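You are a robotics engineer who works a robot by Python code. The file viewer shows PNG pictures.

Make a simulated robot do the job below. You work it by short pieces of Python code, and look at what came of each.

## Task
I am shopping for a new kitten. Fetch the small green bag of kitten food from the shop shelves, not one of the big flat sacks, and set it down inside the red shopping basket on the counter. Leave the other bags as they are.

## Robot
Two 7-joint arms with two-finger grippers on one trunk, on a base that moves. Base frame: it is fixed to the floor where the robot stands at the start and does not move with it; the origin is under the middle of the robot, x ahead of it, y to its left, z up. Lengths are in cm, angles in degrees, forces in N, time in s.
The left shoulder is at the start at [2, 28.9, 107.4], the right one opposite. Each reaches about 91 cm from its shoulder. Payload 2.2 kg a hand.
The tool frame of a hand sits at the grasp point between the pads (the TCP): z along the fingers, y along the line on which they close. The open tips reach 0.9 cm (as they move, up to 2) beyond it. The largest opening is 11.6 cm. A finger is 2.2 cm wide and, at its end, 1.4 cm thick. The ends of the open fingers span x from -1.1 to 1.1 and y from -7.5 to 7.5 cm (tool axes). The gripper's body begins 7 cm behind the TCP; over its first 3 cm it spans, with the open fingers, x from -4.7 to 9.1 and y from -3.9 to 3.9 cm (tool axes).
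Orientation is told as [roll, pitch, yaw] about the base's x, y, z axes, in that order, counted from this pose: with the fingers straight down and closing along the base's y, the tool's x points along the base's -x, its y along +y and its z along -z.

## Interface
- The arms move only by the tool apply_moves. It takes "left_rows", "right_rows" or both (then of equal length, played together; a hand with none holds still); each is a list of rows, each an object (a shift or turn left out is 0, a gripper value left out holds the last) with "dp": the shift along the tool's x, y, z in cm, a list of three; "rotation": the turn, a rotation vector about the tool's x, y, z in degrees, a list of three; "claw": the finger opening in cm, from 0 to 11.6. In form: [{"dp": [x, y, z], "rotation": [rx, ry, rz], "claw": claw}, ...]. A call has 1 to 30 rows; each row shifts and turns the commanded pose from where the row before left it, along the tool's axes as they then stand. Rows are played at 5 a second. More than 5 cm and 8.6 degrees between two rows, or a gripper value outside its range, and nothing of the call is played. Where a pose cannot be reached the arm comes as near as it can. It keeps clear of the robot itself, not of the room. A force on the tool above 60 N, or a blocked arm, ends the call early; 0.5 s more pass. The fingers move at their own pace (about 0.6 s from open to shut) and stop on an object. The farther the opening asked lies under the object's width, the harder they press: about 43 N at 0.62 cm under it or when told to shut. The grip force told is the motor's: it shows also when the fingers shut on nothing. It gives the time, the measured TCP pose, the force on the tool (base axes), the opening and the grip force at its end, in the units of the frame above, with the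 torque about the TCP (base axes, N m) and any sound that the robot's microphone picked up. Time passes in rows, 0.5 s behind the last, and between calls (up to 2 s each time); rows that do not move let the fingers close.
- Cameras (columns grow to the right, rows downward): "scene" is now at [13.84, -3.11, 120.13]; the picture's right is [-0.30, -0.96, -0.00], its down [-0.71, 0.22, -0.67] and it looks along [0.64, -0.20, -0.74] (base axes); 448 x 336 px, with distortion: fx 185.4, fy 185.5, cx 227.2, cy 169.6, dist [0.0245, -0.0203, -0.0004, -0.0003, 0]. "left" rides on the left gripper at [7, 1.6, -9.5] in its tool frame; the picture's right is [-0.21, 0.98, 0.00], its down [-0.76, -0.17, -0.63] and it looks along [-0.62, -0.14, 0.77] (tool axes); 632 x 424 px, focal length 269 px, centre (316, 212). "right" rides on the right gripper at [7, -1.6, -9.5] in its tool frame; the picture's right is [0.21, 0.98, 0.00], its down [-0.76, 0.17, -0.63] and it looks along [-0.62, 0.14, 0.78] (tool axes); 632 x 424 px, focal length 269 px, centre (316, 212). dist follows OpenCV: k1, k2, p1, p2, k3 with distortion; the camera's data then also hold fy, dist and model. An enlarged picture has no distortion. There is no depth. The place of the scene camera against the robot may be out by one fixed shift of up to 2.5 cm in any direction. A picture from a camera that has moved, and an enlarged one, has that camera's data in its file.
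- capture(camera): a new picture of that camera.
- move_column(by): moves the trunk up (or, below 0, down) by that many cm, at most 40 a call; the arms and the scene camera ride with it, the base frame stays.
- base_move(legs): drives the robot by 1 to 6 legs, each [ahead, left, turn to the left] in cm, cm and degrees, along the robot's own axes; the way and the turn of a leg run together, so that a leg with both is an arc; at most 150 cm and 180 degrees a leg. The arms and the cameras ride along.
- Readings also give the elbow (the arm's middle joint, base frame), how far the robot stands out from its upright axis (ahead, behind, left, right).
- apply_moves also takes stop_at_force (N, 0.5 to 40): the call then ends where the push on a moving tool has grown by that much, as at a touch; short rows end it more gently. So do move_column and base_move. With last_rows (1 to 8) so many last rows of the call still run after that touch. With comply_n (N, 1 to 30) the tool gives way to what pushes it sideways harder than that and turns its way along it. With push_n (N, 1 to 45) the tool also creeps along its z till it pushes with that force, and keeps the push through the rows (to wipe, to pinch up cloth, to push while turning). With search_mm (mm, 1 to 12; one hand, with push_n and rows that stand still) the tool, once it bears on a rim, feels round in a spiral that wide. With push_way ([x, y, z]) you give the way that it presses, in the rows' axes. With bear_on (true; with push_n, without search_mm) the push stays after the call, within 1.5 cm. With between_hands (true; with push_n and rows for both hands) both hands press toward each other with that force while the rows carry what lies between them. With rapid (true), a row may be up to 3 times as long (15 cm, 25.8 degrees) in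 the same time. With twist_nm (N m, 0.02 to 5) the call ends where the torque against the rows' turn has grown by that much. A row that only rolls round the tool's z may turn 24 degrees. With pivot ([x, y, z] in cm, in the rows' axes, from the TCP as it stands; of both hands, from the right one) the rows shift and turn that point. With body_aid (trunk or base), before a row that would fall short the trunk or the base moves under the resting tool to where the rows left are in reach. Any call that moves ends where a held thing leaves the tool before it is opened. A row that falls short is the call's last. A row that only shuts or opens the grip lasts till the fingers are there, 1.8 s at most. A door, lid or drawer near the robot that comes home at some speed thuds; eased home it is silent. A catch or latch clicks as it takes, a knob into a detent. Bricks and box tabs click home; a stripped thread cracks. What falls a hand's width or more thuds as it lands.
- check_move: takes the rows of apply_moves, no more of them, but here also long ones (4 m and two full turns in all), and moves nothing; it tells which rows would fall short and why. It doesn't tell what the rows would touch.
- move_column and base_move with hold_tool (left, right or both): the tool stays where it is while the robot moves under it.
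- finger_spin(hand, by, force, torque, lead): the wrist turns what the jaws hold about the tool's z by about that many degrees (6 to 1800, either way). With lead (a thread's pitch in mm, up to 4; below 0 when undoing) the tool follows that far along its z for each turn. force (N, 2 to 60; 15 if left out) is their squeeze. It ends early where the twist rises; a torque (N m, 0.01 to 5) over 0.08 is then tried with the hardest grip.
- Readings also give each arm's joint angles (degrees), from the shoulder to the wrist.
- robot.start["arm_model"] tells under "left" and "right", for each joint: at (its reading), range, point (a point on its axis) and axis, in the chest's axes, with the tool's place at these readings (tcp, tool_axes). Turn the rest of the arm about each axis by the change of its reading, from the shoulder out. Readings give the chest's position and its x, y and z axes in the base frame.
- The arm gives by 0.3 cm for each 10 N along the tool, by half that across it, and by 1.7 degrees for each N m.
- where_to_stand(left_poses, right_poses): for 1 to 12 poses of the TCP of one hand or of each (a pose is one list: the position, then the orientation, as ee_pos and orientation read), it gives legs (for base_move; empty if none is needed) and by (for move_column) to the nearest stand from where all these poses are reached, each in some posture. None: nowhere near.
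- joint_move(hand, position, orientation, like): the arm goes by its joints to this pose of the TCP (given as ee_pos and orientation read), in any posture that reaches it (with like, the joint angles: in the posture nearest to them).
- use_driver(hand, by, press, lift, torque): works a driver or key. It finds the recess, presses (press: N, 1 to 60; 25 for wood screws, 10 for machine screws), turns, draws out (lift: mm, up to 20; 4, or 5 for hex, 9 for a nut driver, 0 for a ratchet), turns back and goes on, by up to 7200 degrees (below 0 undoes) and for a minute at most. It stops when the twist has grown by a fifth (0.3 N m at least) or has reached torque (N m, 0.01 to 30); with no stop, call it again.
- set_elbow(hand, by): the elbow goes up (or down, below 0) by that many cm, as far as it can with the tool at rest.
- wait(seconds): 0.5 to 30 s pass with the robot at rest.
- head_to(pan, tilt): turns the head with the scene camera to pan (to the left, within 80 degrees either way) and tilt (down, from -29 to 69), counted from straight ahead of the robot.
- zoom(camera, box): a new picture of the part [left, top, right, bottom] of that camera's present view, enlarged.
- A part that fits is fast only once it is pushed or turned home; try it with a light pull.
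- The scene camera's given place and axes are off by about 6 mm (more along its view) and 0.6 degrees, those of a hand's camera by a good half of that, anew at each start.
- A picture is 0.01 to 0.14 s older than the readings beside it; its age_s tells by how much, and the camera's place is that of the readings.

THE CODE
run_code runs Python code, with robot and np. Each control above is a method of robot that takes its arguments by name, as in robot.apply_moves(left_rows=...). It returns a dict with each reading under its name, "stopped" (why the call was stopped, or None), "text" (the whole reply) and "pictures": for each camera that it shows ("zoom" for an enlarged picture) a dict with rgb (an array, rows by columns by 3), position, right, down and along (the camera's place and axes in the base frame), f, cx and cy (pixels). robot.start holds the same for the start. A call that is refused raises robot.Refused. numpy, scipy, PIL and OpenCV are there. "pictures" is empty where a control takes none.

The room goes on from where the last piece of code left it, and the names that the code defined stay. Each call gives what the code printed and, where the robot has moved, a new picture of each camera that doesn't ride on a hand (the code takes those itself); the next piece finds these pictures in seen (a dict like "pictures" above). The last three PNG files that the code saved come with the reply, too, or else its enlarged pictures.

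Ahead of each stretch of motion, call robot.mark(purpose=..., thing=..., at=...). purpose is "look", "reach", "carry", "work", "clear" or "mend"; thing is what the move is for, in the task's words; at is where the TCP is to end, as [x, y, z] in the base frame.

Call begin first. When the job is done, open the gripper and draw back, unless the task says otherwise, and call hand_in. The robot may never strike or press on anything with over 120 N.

Request:
begin()

```text
The code runs in /workdir/runs/start0.
time: 0.0
left_ee_pos: [40.04, 0.27, 77.51]
left_orientation: [0.0, 0.0, 0.0]
left_force: [-0.5, -0.4, 0.4]
left_torque: [0.02, 0.02, -0.01]
left_opening: 11.41
left_grip_force: 0.0
left_joint angles: [106.6, 4.3, 58.1, 103.9, 100.7, 57.1, -88.3]
left_elbow: [37.47, 28.7, 116.15]
right_ee_pos: [32.61, -34.34, 78.91]
right_orientation: [0.0, -0.1, 0.0]
right_force: [0.0, -0.2, 0.5]
right_torque: [-0.01, 0.0, 0.02]
right_opening: 11.45
right_grip_force: 0.0
right_joint angles: [140.8, 6.5, -7.7, 136.9, -2.0, -3.2, -8.1]
right_elbow: [27.47, -33.45, 133.32]
trunk travel left (down, up): [-21.7, 27.3]
robot x, y, heading: [0.11, -0.08, -0.0]
stands out: [46.5, 27.5, 36.1, 41.9]
chest position: [0.37, -0.2, 107.33]
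chest axes: [[1.0, 0.0, -0.004], [0.0, 1.0, 0.0014], [0.004, -0.0014, 1.0]]
head pan, tilt: [-17.2, 47.8]
at 0 s; pictures: scene
```

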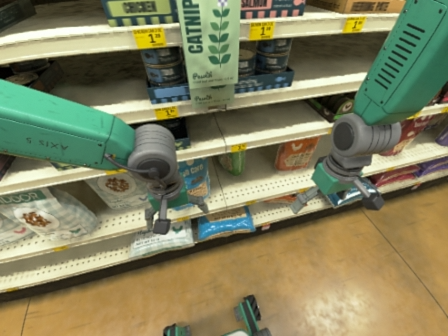

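```python
from PIL import Image
import json
print({k:(v if k not in('pictures','text') else None) for k,v in robot.start.items()})
def save(p,name,scale=1):
    im=Image.fromarray(np.asarray(p['rgb']).astype(np.uint8))
    if scale!=1: im=im.resize((int(im.width*scale),int(im.height*scale)),Image.LANCZOS)
    im.save(name)
p=robot.start['pictures']['scene']
print({k:v for k,v in p.items() if k!='rgb'})
save(p,'s0.png',2.5)
z=robot.zoom(camera='scene',box=[170,100,340,230])
print(z['text'])
save(z['pictures']['zoom'],'z0.png')
```

```text
{'stopped': None, 'text': None, 'time': 0.0, 'left_ee_pos': [40.04, 0.27, 77.51], 'left_orientation': [0.0, 0.0, 0.0], 'left_force': [-0.5, -0.4, 0.4], 'left_torque': [0.02, 0.02, -0.01], 'left_opening': 11.41, 'left_grip_force': 0.0, 'left_joint angles': [106.6, 4.3, 58.1, 103.9, 100.7, 57.1, -88.3], 'left_elbow': [37.47, 28.7, 116.15], 'right_ee_pos': [32.61, -34.34, 78.91], 'right_orientation': [0.0, -0.1, 0.0], 'right_force': [0.0, -0.2, 0.5], 'right_torque': [-0.01, 0.0, 0.02], 'right_opening': 11.45, 'right_grip_force': 0.0, 'right_joint angles': [140.8, 6.5, -7.7, 136.9, -2.0, -3.2, -8.1], 'right_elbow': [27.47, -33.45, 133.32], 'trunk travel left (down, up)': [-21.7, 27.3], 'robot x, y, heading': [0.11, -0.08, -0.0], 'stands out': [46.5, 27.5, 36.1, 41.9], 'chest position': [0.37, -0.2, 107.33], 'chest axes': [[1.0, 0.0, -0.004], [0.0, 1.0, 0.0014], [0.004, -0.0014, 1.0]], 'head pan, tilt': [-17.2, 47.8], 'pictures': None, 'arm_model': {'left': {'at': [106.63, 4.34, 58.05, 103.93, 100.72, 57.1, -88.29], 'range': [[-66.0, 170.0], [-23.0, 147.0], [-147.0, 147.0], [2.0, 144.0], [-164.0, 164.0], [-115.0, 115.0], [-172.0, 172.0]], 'point': [[1.57, 21.72, 0.08], [1.57, 29.01, 0.07], [12.0, 29.84, 3.22], [36.98, 29.14, 9.07], [39.81, 19.69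, 3.75], [39.33, 0.5, -8.63], [39.37, 0.49, -14.13]], 'axis': [[0.0, -1.0, 0.0014], [-0.2899, 0.0014, 0.9571], [-0.9543, -0.0762, -0.289], [0.2077, 0.5264, -0.8245], [0.0212, 0.8402, 0.5418], [0.9995, -0.0298, 0.0072], [-0.0071, 0.0018, 1.0]], 'slides': [False, False, False, False, False, False, False], 'tcp': [39.48, 0.46, -29.39], 'tool_axes': [[-1.0, 0.0, -0.0071], [0.0, 1.0, -0.0018], [0.0071, -0.0018, -1.0]]}, 'right': {'at': [140.75, 6.47, -7.68, 136.92, -1.97, -3.21, -8.07], 'range': [[-66.0, 170.0], [-23.0, 147.0], [-147.0, 147.0], [2.0, 144.0], [-164.0, 164.0], [-115.0, 115.0], [-172.0, 172.0]], 'point': [[1.57, -21.41, 0.14], [1.57, -28.7, 0.15], [8.41, -29.92, 8.58], [26.72, -33.18, 26.27], [30.47, -33.83, 15.74], [31.89, -34.06, -7.06], [31.93, -34.07, -12.56]], 'axis': [[0.0, -1.0, 0.0014], [0.7769, -0.0009, -0.6296], [0.6256, -0.1115, 0.7721], [0.1741, 0.9847, 0.0012], [0.0625, -0.0098, -0.998], [-0.1403, -0.9901, 0.001], [0.0071, -0.002, -1.0]], 'slides': [False, False, False, False, False, False, False], 'tcp': [32.04, -34.1, -27.83], 'tool_axes': [[-1.0, -0.0001, -0.0071], [-0.0001, 1.0, -0.002], [0.0071, -0.002, -1.0]]}}}
{'position': array([ 13.84,  -3.11, 120.13]), 'right': array([-2.954e-01, -9.554e-01, -2.000e-04]), 'down': array([-0.71  ,  0.2197, -0.6691]), 'along': array([ 0.6392, -0.1975, -0.7432]), 'f': 185.4, 'cx': 227.2, 'cy': 169.6, 'fy': 185.5, 'dist': array([ 0.0245, -0.0203, -0.0004, -0.0003,  0.    ]), 'model': 'radial', 'age_s': 0.044}
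2.57 times; it has an f, cx and cy of its own
at 0 s; pictures: s0.png, z0.png
```

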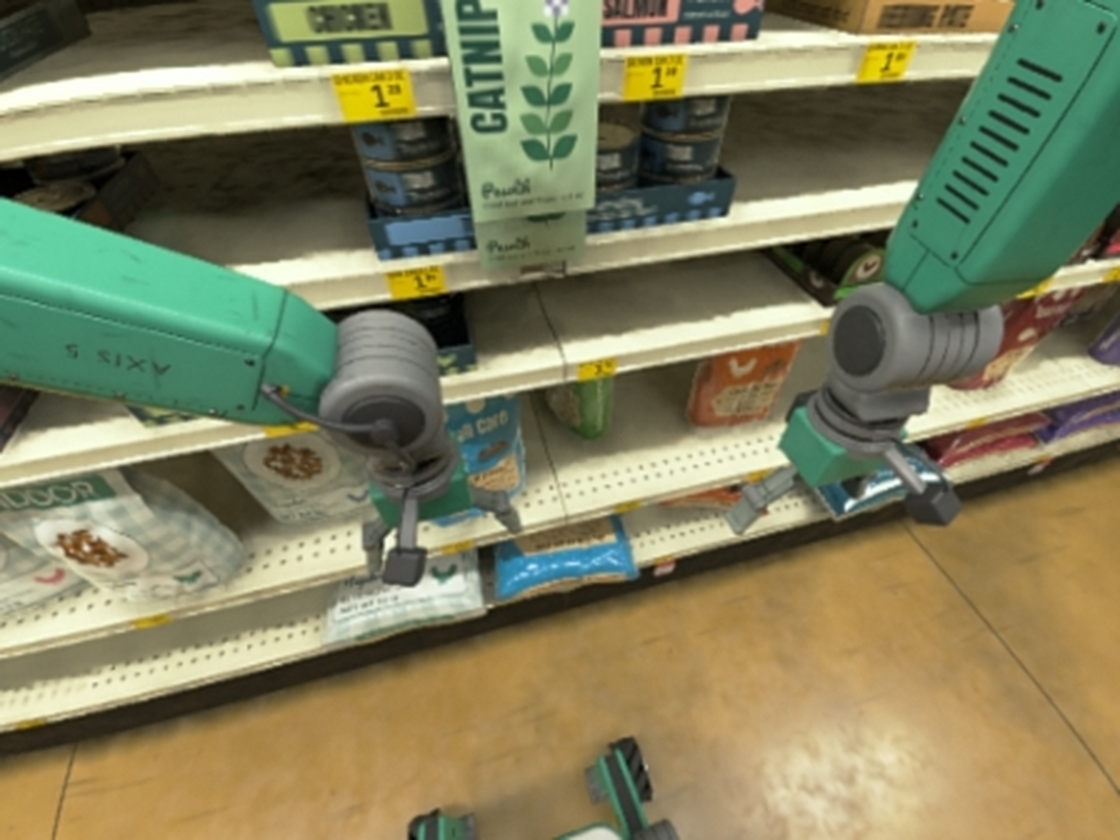

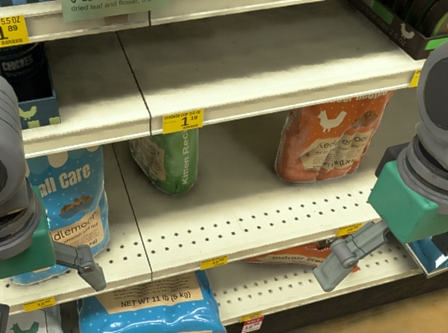

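```python
z=robot.zoom(camera='scene',box=[205,135,265,185])
save(z['pictures']['zoom'],'z0.png',2)
Z0=z['pictures']['zoom']
print({k:v for k,v in Z0.items() if k!='rgb'})
L0=robot.capture(camera='left')['pictures']['left']; save(L0,'l0.png',1.6)
R0=robot.capture(camera='right')['pictures']['right']; save(R0,'r0.png',1.6)
for p in (L0,R0): print({k:v for k,v in p.items() if k!='rgb'})
```

```text
{'position': array([ 13.84,  -3.11, 120.13]), 'right': array([-2.954e-01, -9.554e-01, -2.000e-04]), 'down': array([-0.71  ,  0.2197, -0.6691]), 'along': array([ 0.6392, -0.1975, -0.7432]), 'f': 1233.9, 'cx': 172.2, 'cy': 230.0, 'age_s': 0.044}
{'position': array([32.98,  1.62, 87.04]), 'right': array([0.215 , 0.9766, 0.0019]), 'down': array([ 0.7574, -0.168 ,  0.6309]), 'along': array([ 0.6166, -0.1342, -0.7758]), 'f': 268.9, 'cx': 316.0, 'cy': 212.0, 'age_s': 0.018}
{'position': array([ 25.64, -35.75,  88.36]), 'right': array([-2.147e-01,  9.767e-01,  1.000e-04]), 'down': array([0.7562, 0.1662, 0.6329]), 'along': array([ 0.6181,  0.136 , -0.7743]), 'f': 268.9, 'cx': 316.0, 'cy': 212.0, 'age_s': 0.024}
at 0 s; pictures: z0.png, l0.png, r0.png
```

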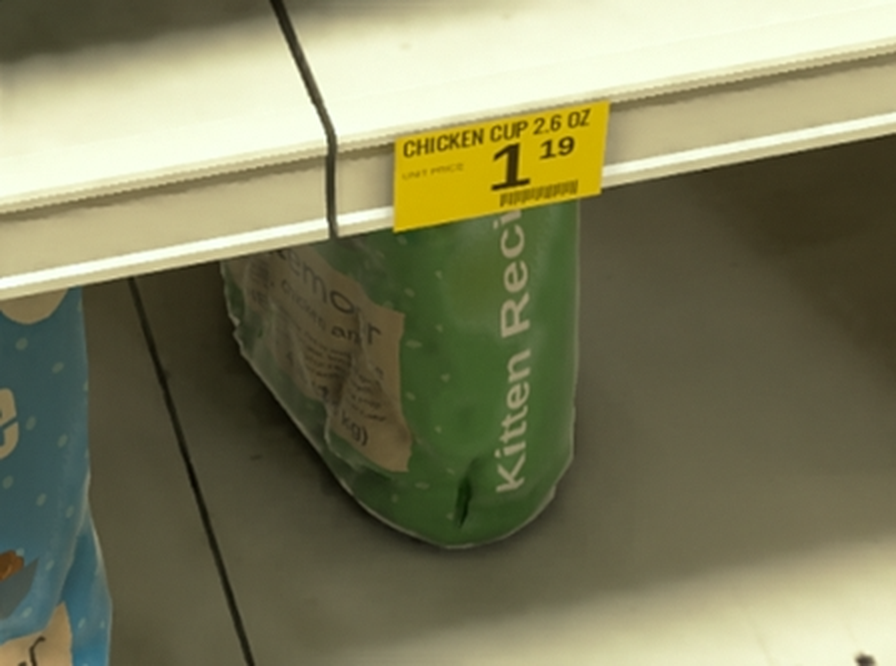

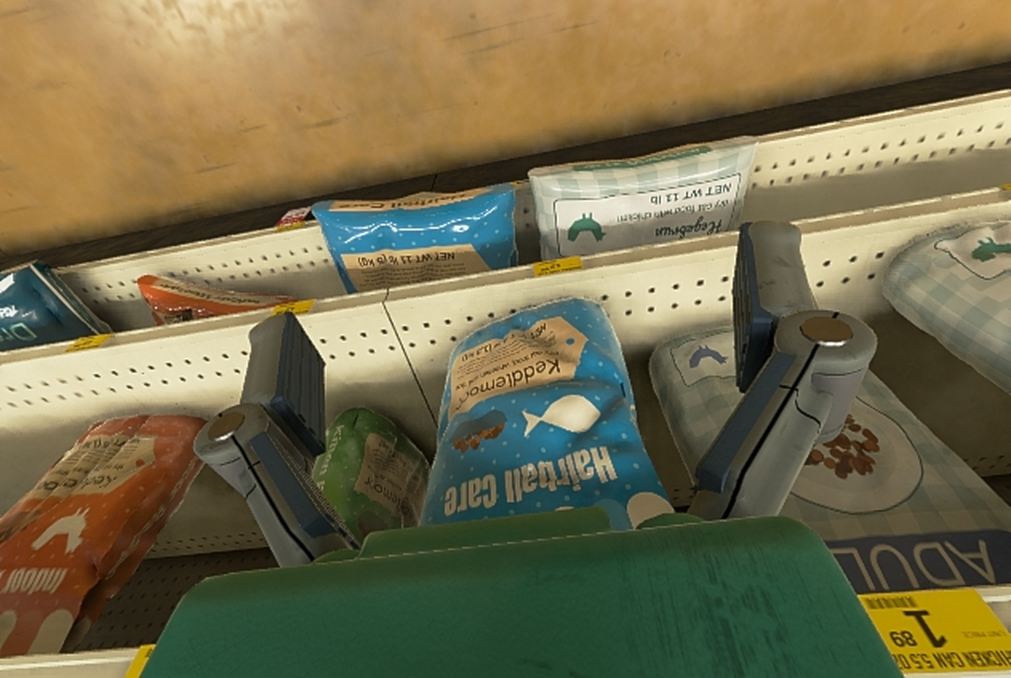

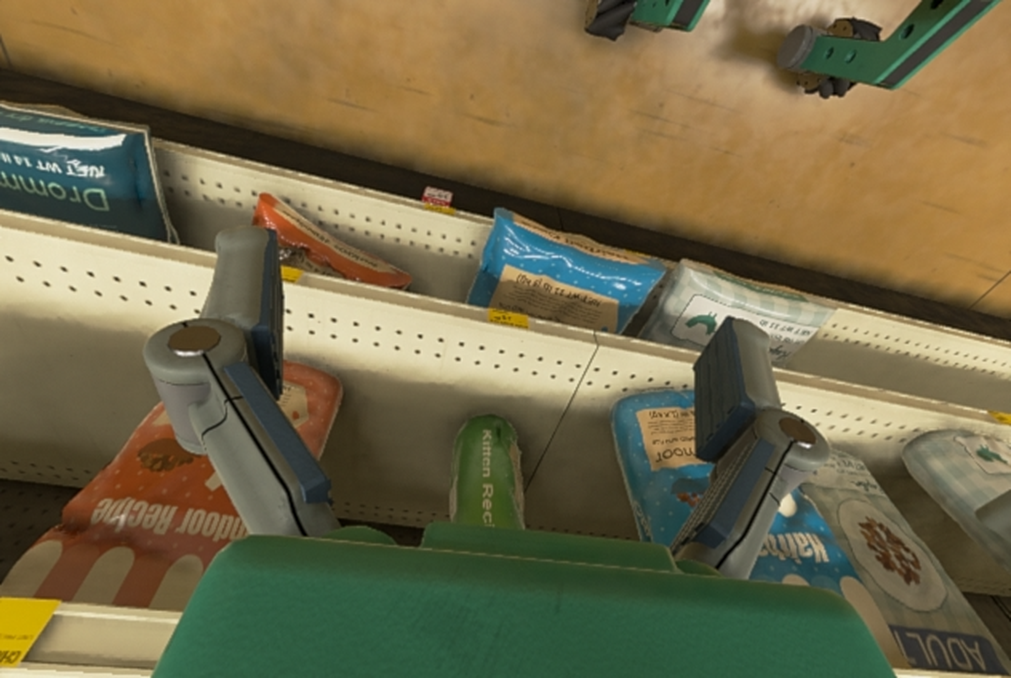

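```python
import cv2
def ray(p,u,v):
    f=p['f']; fy=p.get('fy',f)
    if 'dist' in p and p['dist'] is not None:
        K=np.array([[f,0,p['cx']],[0,fy,p['cy']],[0,0,1.]])
        x,y=cv2.undistortPoints(np.array([[[u,v]]],float),K,np.array(p['dist'],float))[0,0]
    else:
        x,y=(u-p['cx'])/f,(v-p['cy'])/fy
    d=np.array(p['along'])+x*np.array(p['right'])+y*np.array(p['down'])
    return np.array(p['position'],float),d/np.linalg.norm(d)
def tri(*obs):
    A=np.zeros((3,3));b=np.zeros(3);rs=[]
    for p,u,v in obs:
        o,d=ray(p,u,v);M=np.eye(3)-np.outer(d,d);A+=M;b+=M@o;rs.append((o,M))
    X=np.linalg.solve(A,b)
    return X.round(2),[round(float(np.linalg.norm(M@(X-o))),2) for o,M in rs]
def onplane(p,u,v,ax,val):
    o,d=ray(p,u,v);return (o+d*(val-o[ax])/d[ax]).round(2)
def proj(p,X):
    d=np.array(X,float)-p['position'];z=d@p['along'];x=d@p['right']/z;y=d@p['down']/z
    if 'dist' in p:
        k1,k2,p1,p2,k3=p['dist'];r=x*x+y*y;s=1+k1*r+k2*r*r
        x,y=x*s+2*p1*x*y+p2*(r+2*x*x),y*s+p1*(r+2*y*y)+2*p2*x*y
    return np.array([p['cx']+p['f']*x,p['cy']+p.get('fy',p['f'])*y])
S0=robot.start['pictures']['scene']
# seam at front edge of bag's shelf
print('seam front',tri((S0,566/2.5,523/2.5),(L0,386/1.6,290/1.6),(R0,597/1.6,333/1.6)))
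print('seam front LR',tri((L0,386/1.6,290/1.6),(R0,597/1.6,333/1.6)))
print('bag bottom front',tri((Z0,460/2,547/2),(L0,355/1.6,408/1.6),(R0,486/1.6,416/1.6)))
zl=robot.zoom(camera='left',box=[170,160,320,340])['pictures']['zoom'];save(zl,'zl.png',1.6)
zr=robot.zoom(camera='right',box=[250,190,400,340])['pictures']['zoom'];save(zr,'zr.png',1.6)
zs=robot.zoom(camera='scene',box=[180,125,290,220])['pictures']['zoom'];save(zs,'zs.png',2)
```

```text
seam front (array([ 55.92, -16.63,  45.29]), [1.27, 0.7, 0.67])
seam front LR (array([ 56.  , -17.22,  45.79]), [0.14, 0.14])
bag bottom front (array([ 72.13, -27.31,  47.02]), [1.84, 0.73, 1.24])
at 0 s; pictures: zl.png, zr.png, zs.png
```

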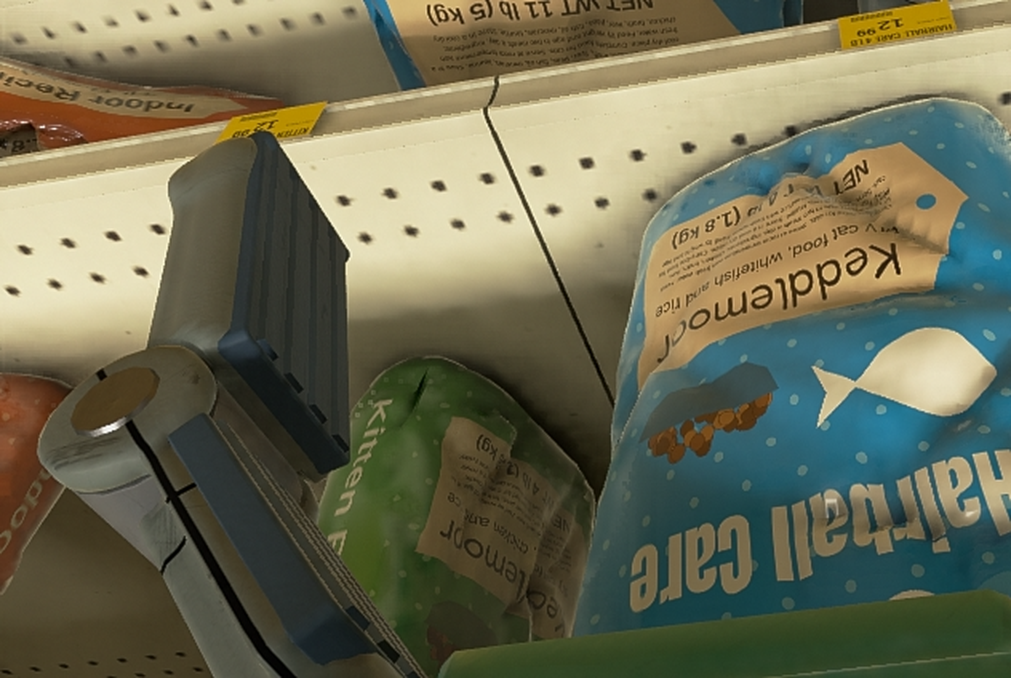

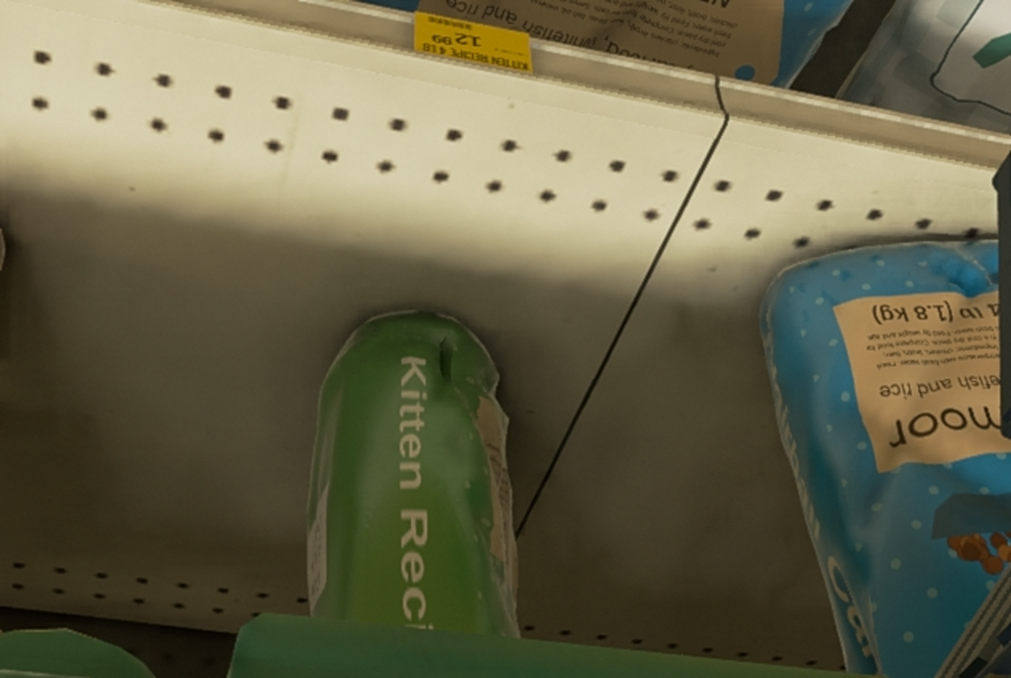

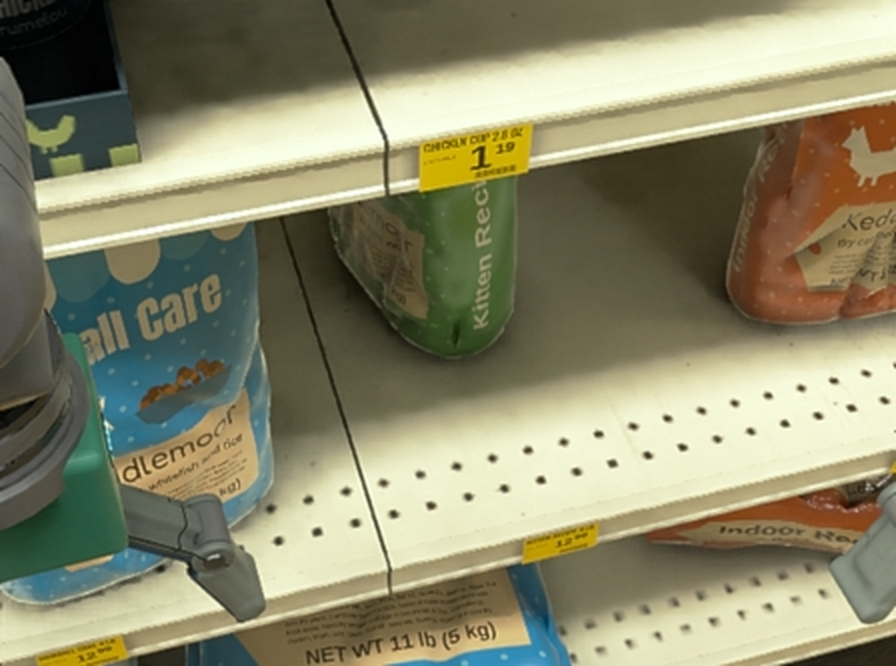

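```python
def T(l=None,r=None,s=None):
    o=[]
    if l:o.append((zl,l[0]/1.6,l[1]/1.6))
    if r:o.append((zr,r[0]/1.6,r[1]/1.6))
    if s:o.append((zs,s[0]/2,s[1]/2))
    return tri(*o)
for n,l,r,s in [('seam top',(487,110),(727,117),(389,570)),('seam bot',(497,77),(716,76),(391,596)),('crease',(427,373),(444,338),(456,346)),('K',(381,401),(413,358),(481,328))]:
    X,e=T(l,r); print(n,X,e,T(l,r,s),proj(zs,X)*2,s)
zsh=46.6
for n,uv in [('hole',(42,58)),('hole',(923,223)),('seam back',(520,535)),('bag front',(420,312)),('blue corner',(775,280))]:
    print(n,onplane(zr,uv[0]/1.6,uv[1]/1.6,2,zsh))
for n,uv in [('seamtop',(389,570)),('seam back',(283,220)),('bag front',(455,358)),('bag left1',(395,328)),('bag left2',(338,257)),('bag right',(510,325)),('orange',(735,315))]:
    print(n,onplane(zs,uv[0]/2,uv[1]/2,2,zsh))
for x in (55,56,57,60):
    print(x,onplane(zs,386/2,140/2,0,x),onplane(zs,387/2,196/2,0,x))
z=robot.zoom(camera='left',box=[482,324,632,424])['pictures']['zoom'];save(z,'a.png',1.4); za=z
z=robot.zoom(camera='scene',box=[60,130,180,220])['pictures']['zoom'];save(z,'b.png',2); zb=z
z=robot.zoom(camera='right',box=[0,324,150,424])['pictures']['zoom'];save(z,'c.png',1.4); zc=z
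```

```text
seam top [ 56.46 -17.21  47.66] [0.14, 0.14] (array([ 56.29, -16.69,  47.25]), [0.61, 0.68, 1.21]) [407.10180809 547.05695527] (389, 570)
seam bot [ 56.37 -17.29  44.91] [0.13, 0.13] (array([ 56.14, -16.76,  44.44]), [0.65, 0.73, 1.32]) [408.34775145 570.17773379] (391, 596)
crease [ 71.51 -26.66  49.34] [0.22, 0.22] (array([ 71.19, -26.21,  49.21]), [0.32, 0.72, 0.99]) [468.97695096 329.43488487] (456, 346)
K [ 70.69 -28.31  51.6 ] [0.14, 0.14] (array([ 70.4 , -27.82,  51.46]), [0.39, 0.68, 1.03]) [496.18194786 311.54344614] (481, 328)
hole [ 60.63 -46.73  46.6 ]
hole [61.75 -5.12 46.6 ]
seam back [ 92.68 -17.47  46.6 ]
bag front [ 73.34 -27.64  46.6 ]
blue corner [ 67.11 -10.61  46.6 ]
seamtop [ 55.79 -15.78  46.6 ]
seam back [ 89.34 -17.08  46.6 ]
bag front [ 71.4  -25.66  46.6 ]
bag left1 [ 75.51 -22.31  46.6 ]
bag left2 [ 83.98 -20.22  46.6 ]
bag right [ 73.24 -30.67  46.6 ]
orange [ 69.15 -47.33  46.6 ]
55 [ 55.   -15.51  83.45] [ 55.   -15.54  80.17]
56 [ 56.   -15.81  82.56] [ 56.   -15.84  79.2 ]
57 [ 57.   -16.11  81.67] [ 57.   -16.14  78.23]
60 [ 60.   -17.01  79.  ] [ 60.   -17.05  75.31]
at 0 s; pictures: a.png, b.png, c.png
```

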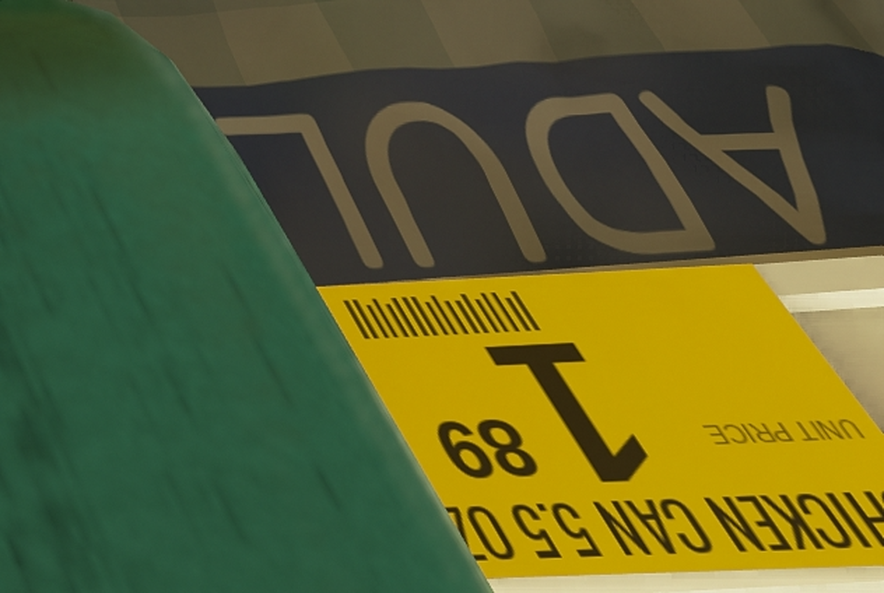

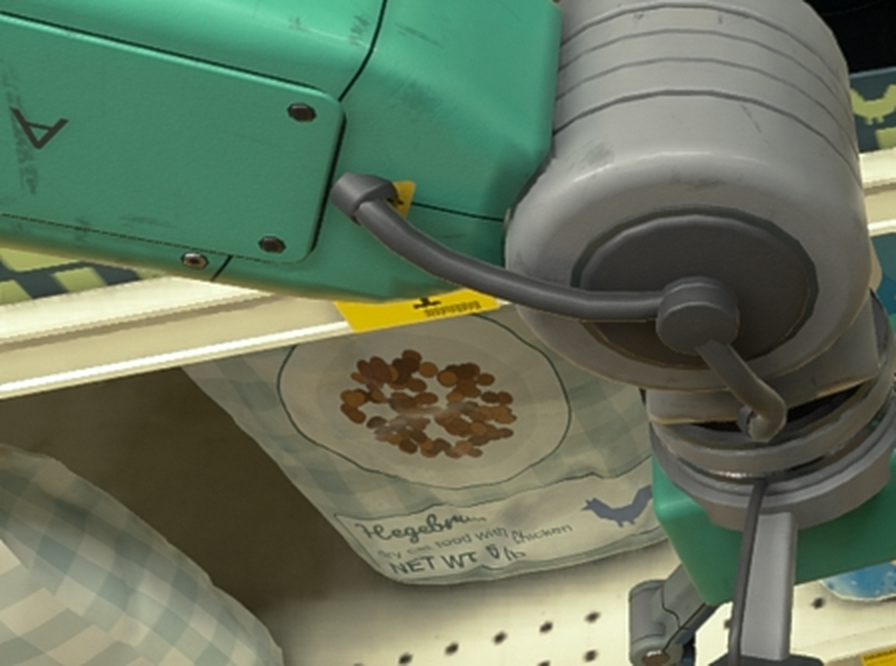

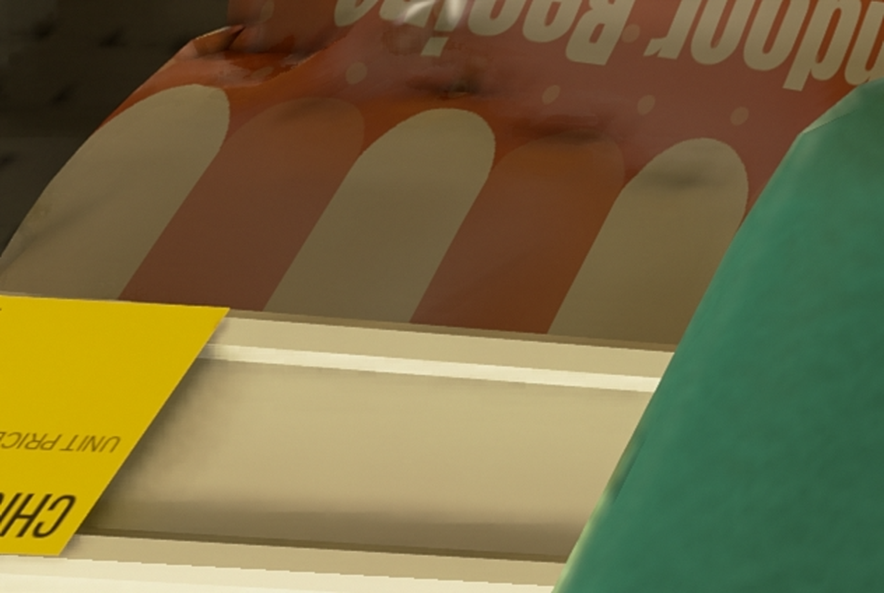

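```python
print(tri((za,752/1.4,265/1.4),(zb,353/2,332/2)))
for x in (55.5,56,56.5): print(onplane(za,752/1.4,265/1.4,0,x),onplane(zc,229/1.4,308/1.4,0,x),onplane(zc,60/1.4,555/1.4,0,x))
robot.mark(purpose='look',thing='red shopping basket on the counter',at=[32.6,-34.3,78.9])
r=robot.head_to(pan=-80,tilt=20)
print(r['text'])
S1=r['pictures'].get('scene') or robot.capture(camera='scene')['pictures']['scene']
save(S1,'s1.png',2.5)
```

```text
(array([58.55, 19.26, 78.66]), [0.96, 0.96])
[55.5  16.16 79.94] [ 55.5  -53.44  79.41] [ 55.5  -53.33  82.33]
[56.   16.49 79.78] [ 56.   -53.73  79.26] [ 56.   -53.62  82.23]
[56.5  16.81 79.63] [ 56.5  -54.03  79.11] [ 56.5  -53.92  82.13]
time: 1.7
left_ee_pos: [40.06, 0.25, 77.54]
left_orientation: [0.0, 0.1, 0.0]
left_force: [0.4, -0.1, -0.3]
left_torque: [0.03, -0.01, 0.0]
left_opening: 11.41
left_grip_force: 0.0
left_joint angles: [106.6, 4.3, 58.1, 103.8, 100.9, 57.2, -88.4]
left_elbow: [37.47, 28.7, 116.15]
right_ee_pos: [32.6, -34.35, 78.92]
right_orientation: [0.1, 0.0, 0.0]
right_force: [0.0, 0.4, 0.3]
right_torque: [0.04, 0.0, 0.02]
right_opening: 11.45
right_grip_force: 0.1
right_joint angles: [140.8, 6.5, -7.7, 136.9, -2.0, -3.3, -8.1]
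right_elbow: [27.21, -33.5, 133.39]
trunk travel left (down, up): [-21.7, 27.3]
robot x, y, heading: [0.11, -0.08, -0.0]
stands out: [46.5, 27.5, 36.1, 41.9]
chest position: [0.36, -0.21, 107.33]
chest axes: [[1.0, 0.0, -0.0039], [0.0, 1.0, 0.0015], [0.0039, -0.0015, 1.0]]
head pan, tilt: [-79.9, 20.0]
at 2 s; pictures: scene, s1.png
```

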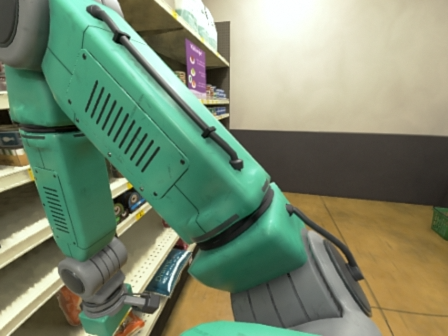

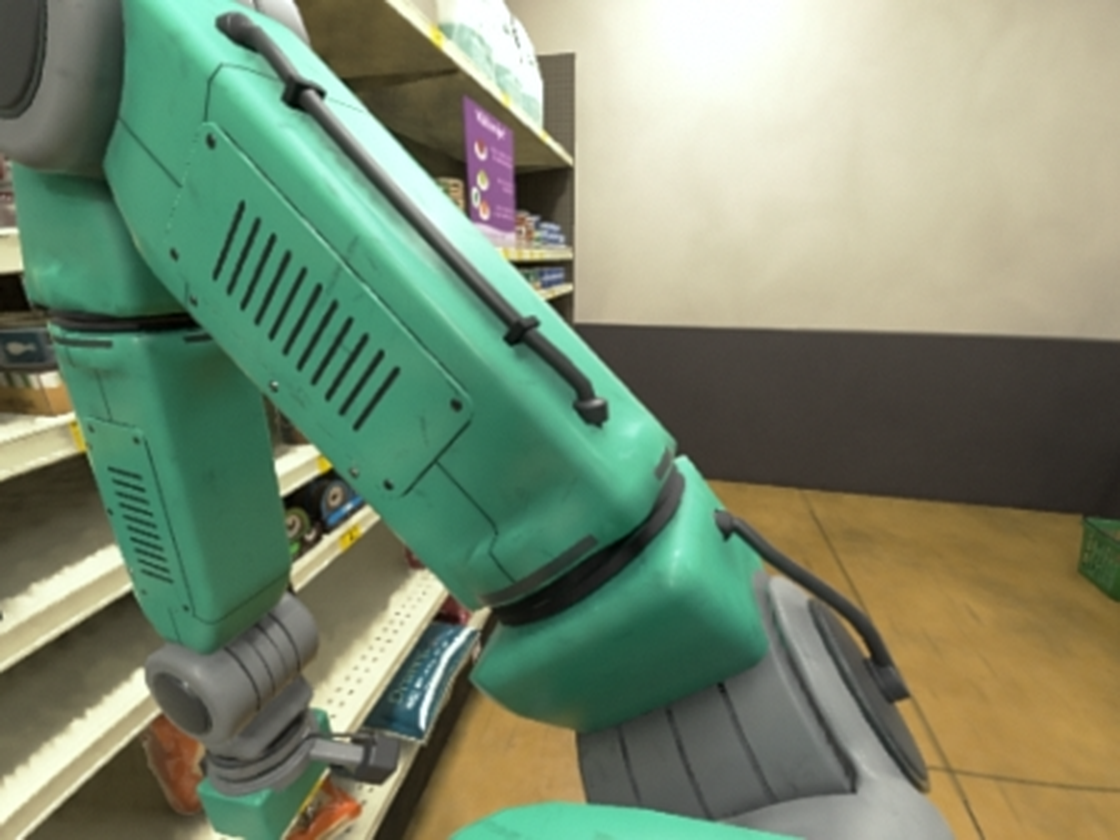

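```python
r=robot.head_to(pan=80,tilt=15)
S2=r['pictures'].get('scene') or robot.capture(camera='scene')['pictures']['scene']
save(S2,'s2.png',2.5)
print({k:v for k,v in S2.items() if k!='rgb'})
```

```text
{'position': array([  6.45,  11.97, 126.72]), 'right': array([ 0.985 , -0.1724, -0.0041]), 'down': array([-0.0485, -0.2542, -0.9659]), 'along': array([ 0.1655,  0.9517, -0.2587]), 'f': 185.4, 'cx': 227.2, 'cy': 169.6, 'fy': 185.5, 'dist': array([ 0.0245, -0.0203, -0.0004, -0.0003,  0.    ]), 'model': 'radial', 'age_s': 0.015}
at 5 s; pictures: scene, s2.png
```

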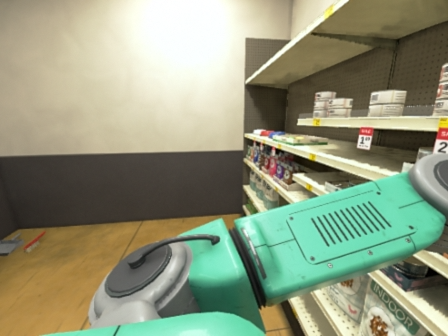

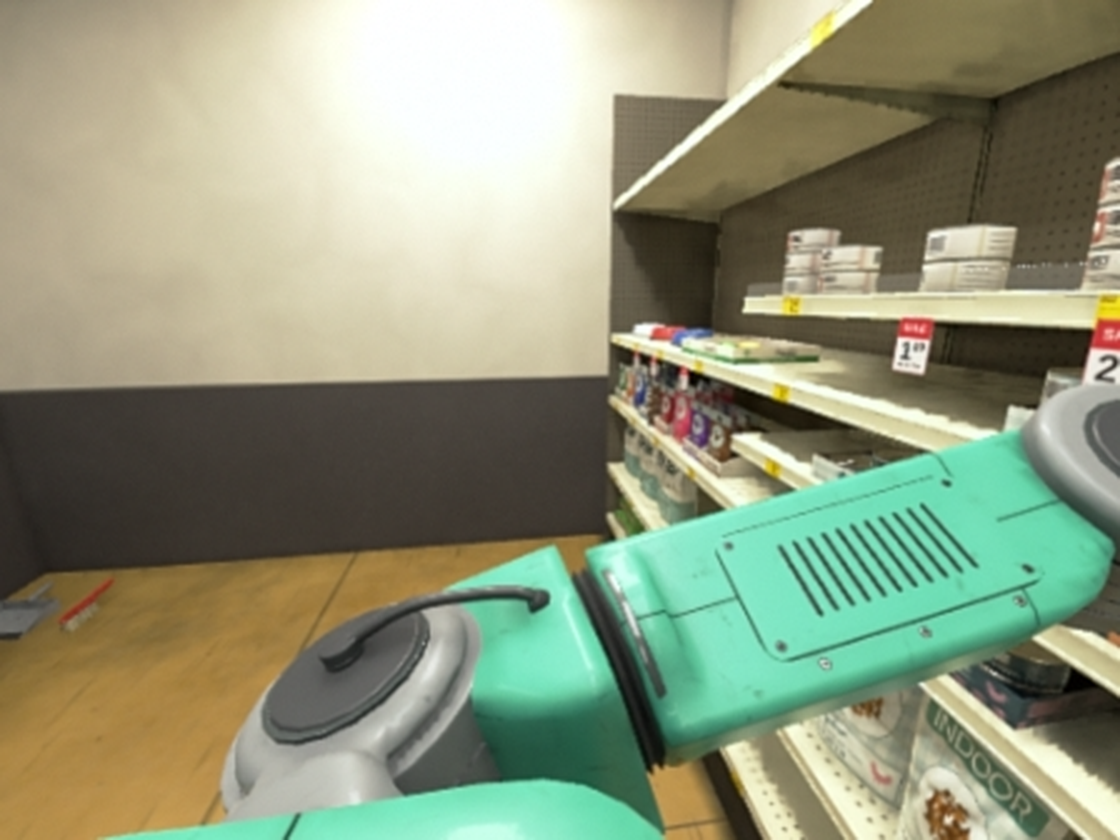

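```python
from scipy.spatial.transform import Rotation as Rot, Slerp
from scipy.optimize import least_squares
print('back-left corner',onplane(S2,45/2.5,572/2.5,2,0),'right wall',onplane(S1,900/2.5,497/2.5,2,0),'green basket',onplane(S1,1085/2.5,575/2.5,2,0))
for x in (50,53,55):
    print('catnip',[onplane(S0,u/2.5,v/2.5,0,x) for u,v in [(475,222),(597,208),(483,272),(585,260),(540,278)]])
R_def=np.diag([-1.,1,-1])
def Rof(o): return Rot.from_euler('xyz',o,degrees=True).as_matrix()@R_def
def oof(R): return Rot.from_matrix(R@R_def.T).as_euler('xyz',degrees=True)
def rows_from(poses,p0,R0,claws=None):
    rows=[];p=np.array(p0,float);R=R0
    for i,(q,Q) in enumerate(poses):
        row={'dp':[float(a) for a in R.T@(np.array(q)-p)],'rotation':[float(a) for a in Rot.from_matrix(R.T@Q).as_rotvec(degrees=True)]}
        if claws is not None and claws[i] is not None: row['claw']=float(claws[i])
        rows.append(row);p=np.array(q,float);R=Q
    return rows
last=r
p0=np.array(last['right_ee_pos']);Rr=Rof(last['right_orientation'])
Rg=Rof([0,-85,10]);print(Rg.round(2))
c=robot.check_move(right_rows=rows_from([([52,-31,84],Rg),([76.5,-26.7,82],Rg)],p0,Rr))
print(c)
print(robot.where_to_stand(right_poses=[[52,-31,64,0,-85,10],[76.5,-26.7,62,0,-85,10]]))
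```

```text
back-left corner [-210.55  251.23   -0.  ] right wall [-133.85 -268.08    0.  ] green basket [-179.71 -207.95   -0.  ]
catnip [array([ 50.  ,  -6.78, 103.84]), array([ 50.  , -16.77, 103.64]), array([50.  , -6.81, 99.62]), array([ 50.  , -15.86,  99.25]), array([ 50.  , -11.7 ,  98.22])]
catnip [array([ 53.  ,  -7.08, 102.48]), array([ 53.  , -17.91, 102.28]), array([53.  , -7.12, 97.92]), array([ 53.  , -16.92,  97.52]), array([ 53.  , -12.41,  96.4 ])]
catnip [array([ 55.  ,  -7.28, 101.58]), array([ 55.  , -18.66, 101.36]), array([55.  , -7.32, 96.79]), array([ 55.  , -17.63,  96.36]), array([ 55.  , -12.88,  95.19])]
[[-0.09 -0.17  0.98]
 [-0.02  0.98  0.17]
 [-1.    0.   -0.09]]
{'stopped': None, 'text': 'every row is in reach', 'every row is in reach': '', 'pictures': {}}
{'stopped': None, 'text': 'legs: [[7.5, 0.0, 0.0]]\nby: -20.0', 'legs': [[7.5, 0.0, 0.0]], 'by': -20.0, 'pictures': {}}
at 5 s; pictures: scene
```

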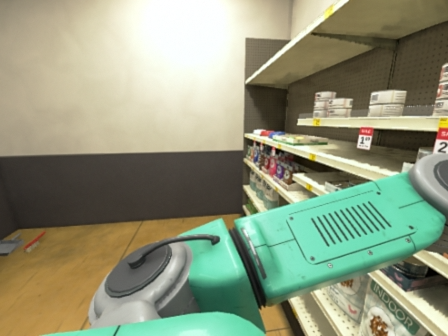

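```python
AM=robot.start['arm_model']
def fk(hand,q,chest=np.array([0.36,-0.21,107.33]),axes=np.eye(3)):
    m=AM[hand];R=np.eye(3);t=np.zeros(3);pts=[]
    for i in range(7):
        P=np.array(m['point'][i]);a=np.array(m['axis'][i]);a=a/np.linalg.norm(a)
        pts.append(R@P+t)
        Ri=Rot.from_rotvec(a*np.radians(q[i]-m['at'][i])).as_matrix()
        t=t+R@(P-Ri@P);R=R@Ri
    tcp=R@np.array(m['tcp'])+t;Rt=R@np.array(m['tool_axes']).T
    A=np.array(axes).T
    return chest+A@tcp,A@Rt,[chest+A@p for p in pts]
def ik(hand,p,R,q0,chest,axes=np.eye(3),w=0.01):
    rg=np.array(AM[hand]['range'])
    def f(q):
        t,Q,_=fk(hand,q,chest,axes)
        return np.r_[t-p,0.5*Rot.from_matrix(Q@R.T).as_rotvec(degrees=True),w*(q-q0)]
    s=least_squares(f,np.clip(q0,rg[:,0]+.1,rg[:,1]-.1),bounds=(rg[:,0],rg[:,1]))
    return s.x,np.linalg.norm(s.fun[:6])
q=np.array(last['right_joint angles']);ch=np.array([0.36,-0.21,87.33])
print(fk('right',q,ch)[0])
def interp(pa,Ra,pb,Rb,n):
    s=Slerp([0,1],Rot.from_matrix([Ra,Rb]))
    return [(np.array(pa)+(np.array(pb)-np.array(pa))*t,s(t).as_matrix()) for t in np.linspace(0,1,n+1)[1:]]
for pitch in (-90,-80):
    Rg=Rof([0,pitch,10]);q=np.array(last['right_joint angles'])
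    path=interp(p0-[0,0,20],Rr,[58,-30,63],Rg,8)+interp([58,-30,63],Rg,[76.5,-26.7,63],Rg,4)
    for p,R in path:
        q,e=ik('right',p,R,q,ch);t,Q,pts=fk('right',q,ch)
        print(p.round(1),q.round(0),round(e,2),'elb',pts[3].round(0),'fa',pts[4].round(0),'wr',pts[5].round(0))
```

```text
[ 32.40040886 -34.31778415  59.51876008]
[ 35.8 -33.8  59.4] [140.   9.  -6. 138.  -3.   9.  -9.] 0.0 elb [ 27. -35. 113.] fa [ 31. -35. 103.] wr [ 32. -34.  80.]
[ 39.  -33.3  59.9] [139.  12.  -5. 139.  -5.  21. -10.] 0.01 elb [ 27. -37. 113.] fa [ 31. -36. 102.] wr [ 31. -34.  79.]
[ 42.1 -32.7  60.4] [137.  14.  -4. 138.  -7.  35. -11.] 0.01 elb [ 28. -38. 111.] fa [ 31. -37. 100.] wr [ 31. -34.  78.]
[ 45.3 -32.2  61. ] [133.  17.  -2. 137. -10.  48. -12.] 0.01 elb [ 30. -39. 109.] fa [ 32. -38.  98.] wr [ 31. -34.  76.]
[ 48.5 -31.6  61.5] [127.  19.  -0. 134. -14.  60. -13.] 0.01 elb [ 31. -40. 106.] fa [ 33. -39.  95.] wr [ 31. -34.  73.]
[ 51.6 -31.1  62. ] [122.  20.   2. 129. -18.  71. -13.] 0.01 elb [ 33. -41. 103.] fa [ 35. -39.  92.] wr [ 33. -34.  70.]
[ 54.8 -30.5  62.5] [115.  20.   4. 123. -22.  81. -14.] 0.0 elb [ 34. -41.  99.] fa [ 36. -39.  89.] wr [ 35. -34.  67.]
[ 58. -30.  63.] [109.  19.   7. 114. -25.  89. -13.] 0.0 elb [ 36. -41.  96.] fa [ 38. -39.  85.] wr [ 38. -34.  63.]
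[ 62.6 -29.2  63. ] [108.  17.   9. 106. -23.  83. -12.] 0.0 elb [ 36. -39.  96.] fa [ 40. -38.  85.] wr [ 42. -33.  63.]
[ 67.2 -28.4  63. ] [106.  15.  10.  97. -22.  76. -10.] 0.0 elb [ 37. -38.  95.] fa [ 42. -37.  85.] wr [ 47. -32.  63.]
[ 71.9 -27.5  63. ] [104.  13.  12.  87. -21.  69.  -8.] 0.0 elb [ 37. -37.  93.] fa [ 44. -35.  84.] wr [ 51. -31.  63.]
[ 76.5 -26.7  63. ] [100.  11.  13.  75. -20.  61.  -5.] 0.01 elb [ 38. -35.  91.] fa [ 45. -34.  83.] wr [ 56. -30.  63.]
[ 35.8 -33.8  59.4] [140.   9.  -6. 137.  -3.   7.  -9.] 0.0 elb [ 27. -35. 113.] fa [ 31. -35. 103.] wr [ 32. -34.  80.]
[ 39.  -33.3  59.9] [140.  11.  -5. 137.  -4.  17. -10.] 0.0 elb [ 27. -36. 113.] fa [ 31. -36. 102.] wr [ 32. -34.  79.]
[ 42.1 -32.7  60.4] [138.  13.  -4. 137.  -6.  28. -10.] 0.0 elb [ 28. -37. 112.] fa [ 31. -37. 101.] wr [ 32. -34.  78.]
[ 45.3 -32.2  61. ] [135.  15.  -2. 136.  -9.  40. -11.] 0.0 elb [ 29. -38. 110.] fa [ 32. -37.  99.] wr [ 32. -34.  77.]
[ 48.5 -31.6  61.5] [131.  17.  -1. 133. -12.  50. -12.] 0.0 elb [ 30. -39. 108.] fa [ 33. -38.  97.] wr [ 33. -34.  75.]
[ 51.6 -31.1  62. ] [126.  18.   1. 129. -15.  60. -13.] 0.0 elb [ 32. -40. 105.] fa [ 34. -39.  95.] wr [ 34. -34.  72.]
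[ 54.8 -30.5  62.5] [121.  19.   3. 124. -19.  70. -13.] 0.0 elb [ 33. -40. 103.] fa [ 36. -39.  92.] wr [ 36. -34.  70.]
[ 58. -30.  63.] [115.  19.   5. 117. -22.  77. -13.] 0.0 elb [ 34. -40.  99.] fa [ 38. -39.  89.] wr [ 38. -34.  67.]
[ 62.6 -29.2  63. ] [114.  17.   7. 109. -20.  71. -11.] 0.0 elb [ 35. -39.  99.] fa [ 40. -38.  89.] wr [ 42. -33.  67.]
[ 67.2 -28.4  63. ] [112.  15.   9. 100. -19.  64. -10.] 0.0 elb [ 36. -38.  98.] fa [ 41. -36.  88.] wr [ 47. -32.  67.]
[ 71.9 -27.5  63. ] [109.  13.  11.  90. -18.  57.  -8.] 0.0 elb [ 37. -36.  96.] fa [ 43. -35.  87.] wr [ 52. -31.  67.]
[ 76.5 -26.7  63. ] [105.  11.  12.  78. -18.  50.  -6.] 0.01 elb [ 37. -35.  94.] fa [ 45. -34.  86.] wr [ 56. -30.  67.]
at 5 s; pictures: none, as the robot has not moved
```

```python
robot.mark(purpose='reach',thing='small green bag of kitten food',at=[32.6,-34.3,58.9])
r=robot.head_to(pan=-15,tilt=32)
r=robot.move_column(by=-20);last=r
print(r['text'])
S3=robot.capture(camera='scene')['pictures']['scene'];save(S3,'s3.png',2.5)
u,v=proj(S3,[78,-26,61]);print(u,v)
Z3=robot.zoom(camera='scene',box=[int(u-56),int(v-42),int(u+56),int(v+42)])['pictures']['zoom'];save(Z3,'z3.png',2.2)
```

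```text
time: 9.7
left_ee_pos: [40.03, 0.22, 57.44]
left_orientation: [0.0, 0.1, 0.0]
left_force: [-0.2, 0.0, -0.1]
left_torque: [-0.01, 0.03, 0.01]
left_opening: 11.41
left_grip_force: 0.1
left_joint angles: [106.7, 4.3, 58.1, 103.7, 100.9, 57.2, -88.6]
left_elbow: [37.59, 28.88, 96.53]
right_ee_pos: [32.72, -34.32, 58.95]
right_orientation: [0.1, 0.0, 0.0]
right_force: [0.7, -0.6, 0.0]
right_torque: [0.02, -0.03, 0.0]
right_opening: 11.45
right_grip_force: 0.0
right_joint angles: [140.8, 6.5, -7.7, 136.8, -0.8, -3.4, -9.2]
right_elbow: [27.01, -33.47, 113.53]
trunk travel left (down, up): [-1.7, 47.3]
robot x, y, heading: [0.11, -0.08, -0.0]
stands out: [46.5, 27.5, 36.1, 41.9]
chest position: [0.38, -0.16, 87.36]
chest axes: [[1.0, 0.0, -0.004], [0.0, 1.0, 0.0015], [0.004, -0.0015, 1.0]]
head pan, tilt: [-14.9, 32.0]
241.41674869612334 170.0491537481693
at 10 s; pictures: scene, s3.png, z3.png
```

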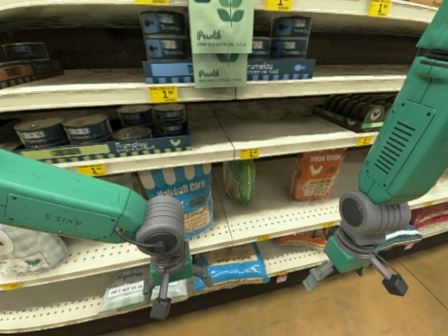

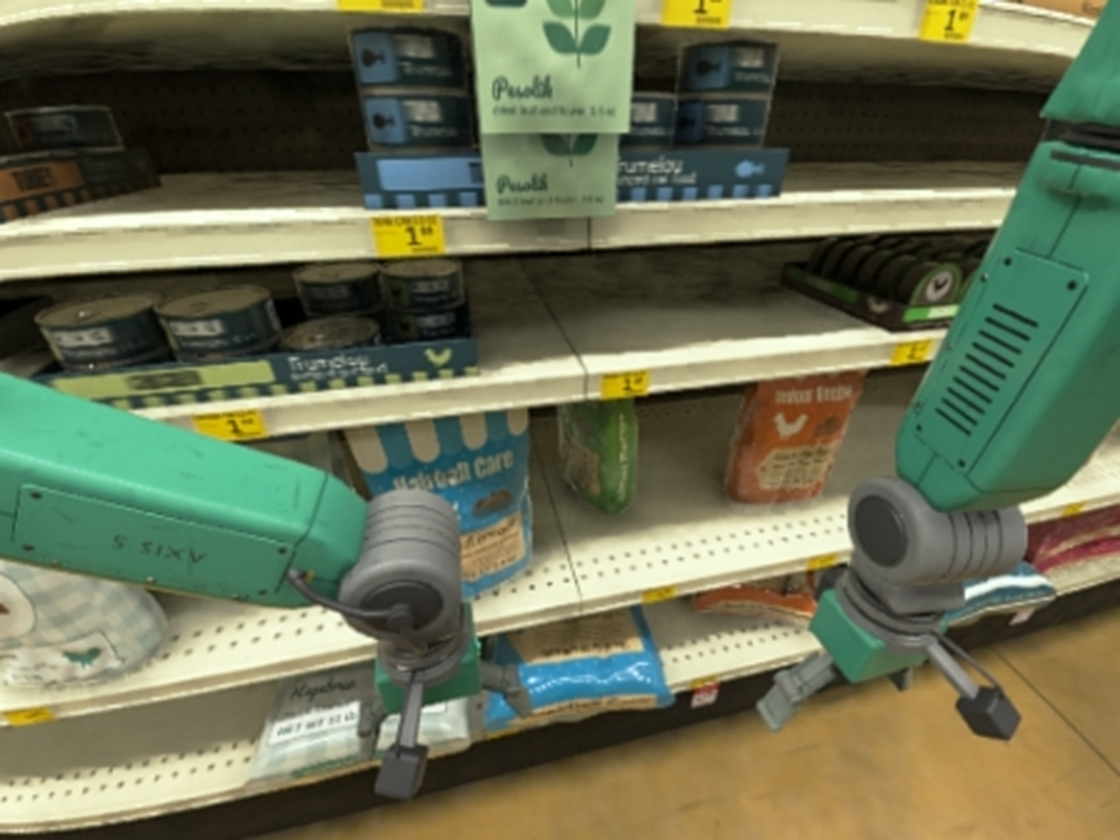

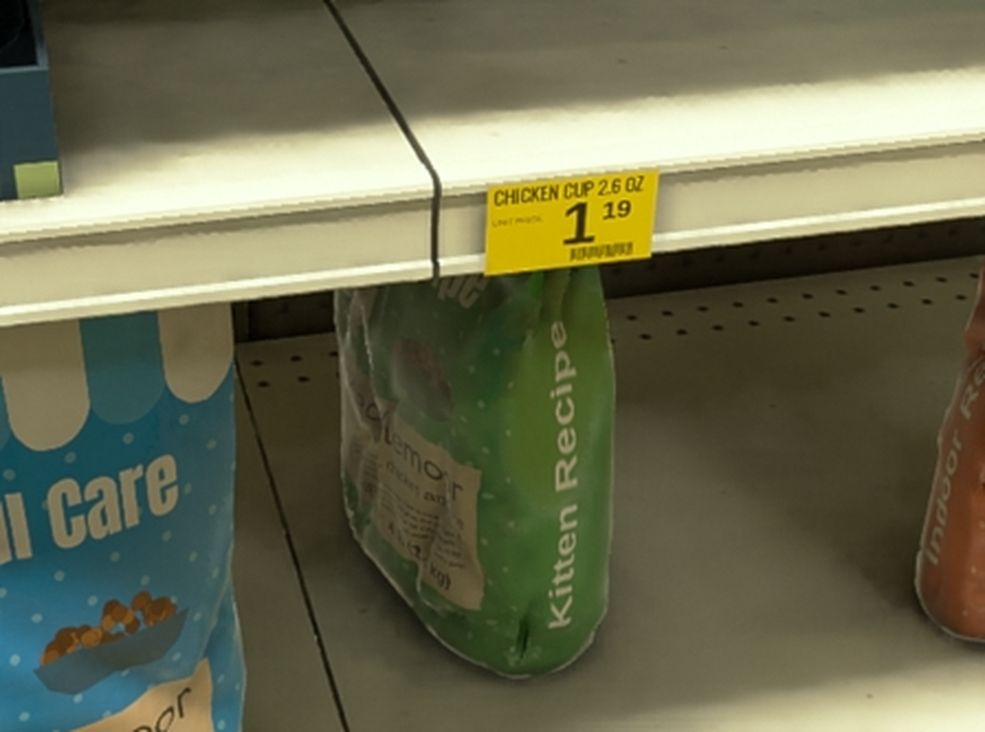

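```python
print('upper seam top',tri((zs,386/2,140/2),(Z3,436/2.2,176/2.2)),'bot',tri((zs,387/2,196/2),(Z3,436/2.2,278/2.2)))
print('K',tri((zs,481/2,328/2),(Z3,560/2.2,627/2.2)),'crease',tri((zs,456/2,346/2),(Z3,521/2.2,652/2.2)))
print('K from L,R',proj(Z3,[70.69,-28.31,51.6])*2.2)
for x in (69.5,70.5):
    print('e',onplane(Z3,558/2.2,322/2.2,0,x),'K',onplane(Z3,560/2.2,627/2.2,0,x),'top',onplane(Z3,558/2.2,268/2.2,0,x))
print('label corner top',tri((Z0,404/2,312/2),(Z3,479/2.2,472/2.2)),'bot',tri((Z0,407/2,471/2),(Z3,481/2.2,609/2.2)))
print('label corner bot LR',tri((zl,452/1.6,417/1.6),(zr,480/1.6,398/1.6)))
print('catnip',tri((S0,597/2.5,208/2.5),(S3,629/2.5,132/2.5)),tri((S0,585/2.5,260/2.5),(S3,614/2.5,214/2.5)))
R1=robot.capture(camera='right')['pictures']['right'];L1=robot.capture(camera='left')['pictures']['left']
save(R1,'r1.png',1.6);save(L1,'l1.png',1.6)
```

```text
upper seam top (array([ 55.69, -15.71,  82.84]), [0.0, 0.0]) bot (array([ 55.72, -15.78,  79.46]), [0.02, 0.02])
K (array([ 70.36, -27.1 ,  50.59]), [0.01, 0.01]) crease (array([ 69.87, -25.02,  49.9 ]), [0.06, 0.06])
K from L,R [582.79349223 602.4482156 ]
e [ 69.5  -25.51  68.48] K [ 69.5  -26.71  51.42] top [ 69.5  -25.34  71.08]
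e [ 70.5  -25.92  67.84] K [ 70.5  -27.15  50.46] top [ 70.5  -25.75  70.48]
label corner top (array([ 72.45, -23.39,  59.06]), [0.03, 0.03]) bot (array([ 71.7 , -23.46,  51.43]), [0.03, 0.03])
label corner bot LR (array([ 72.21, -24.73,  52.16]), [0.17, 0.17])
catnip (array([ 51.56, -17.26, 102.95]), [0.09, 0.09]) (array([ 53.02, -16.91,  97.51]), [0.02, 0.02])
at 10 s; pictures: r1.png, l1.png
```

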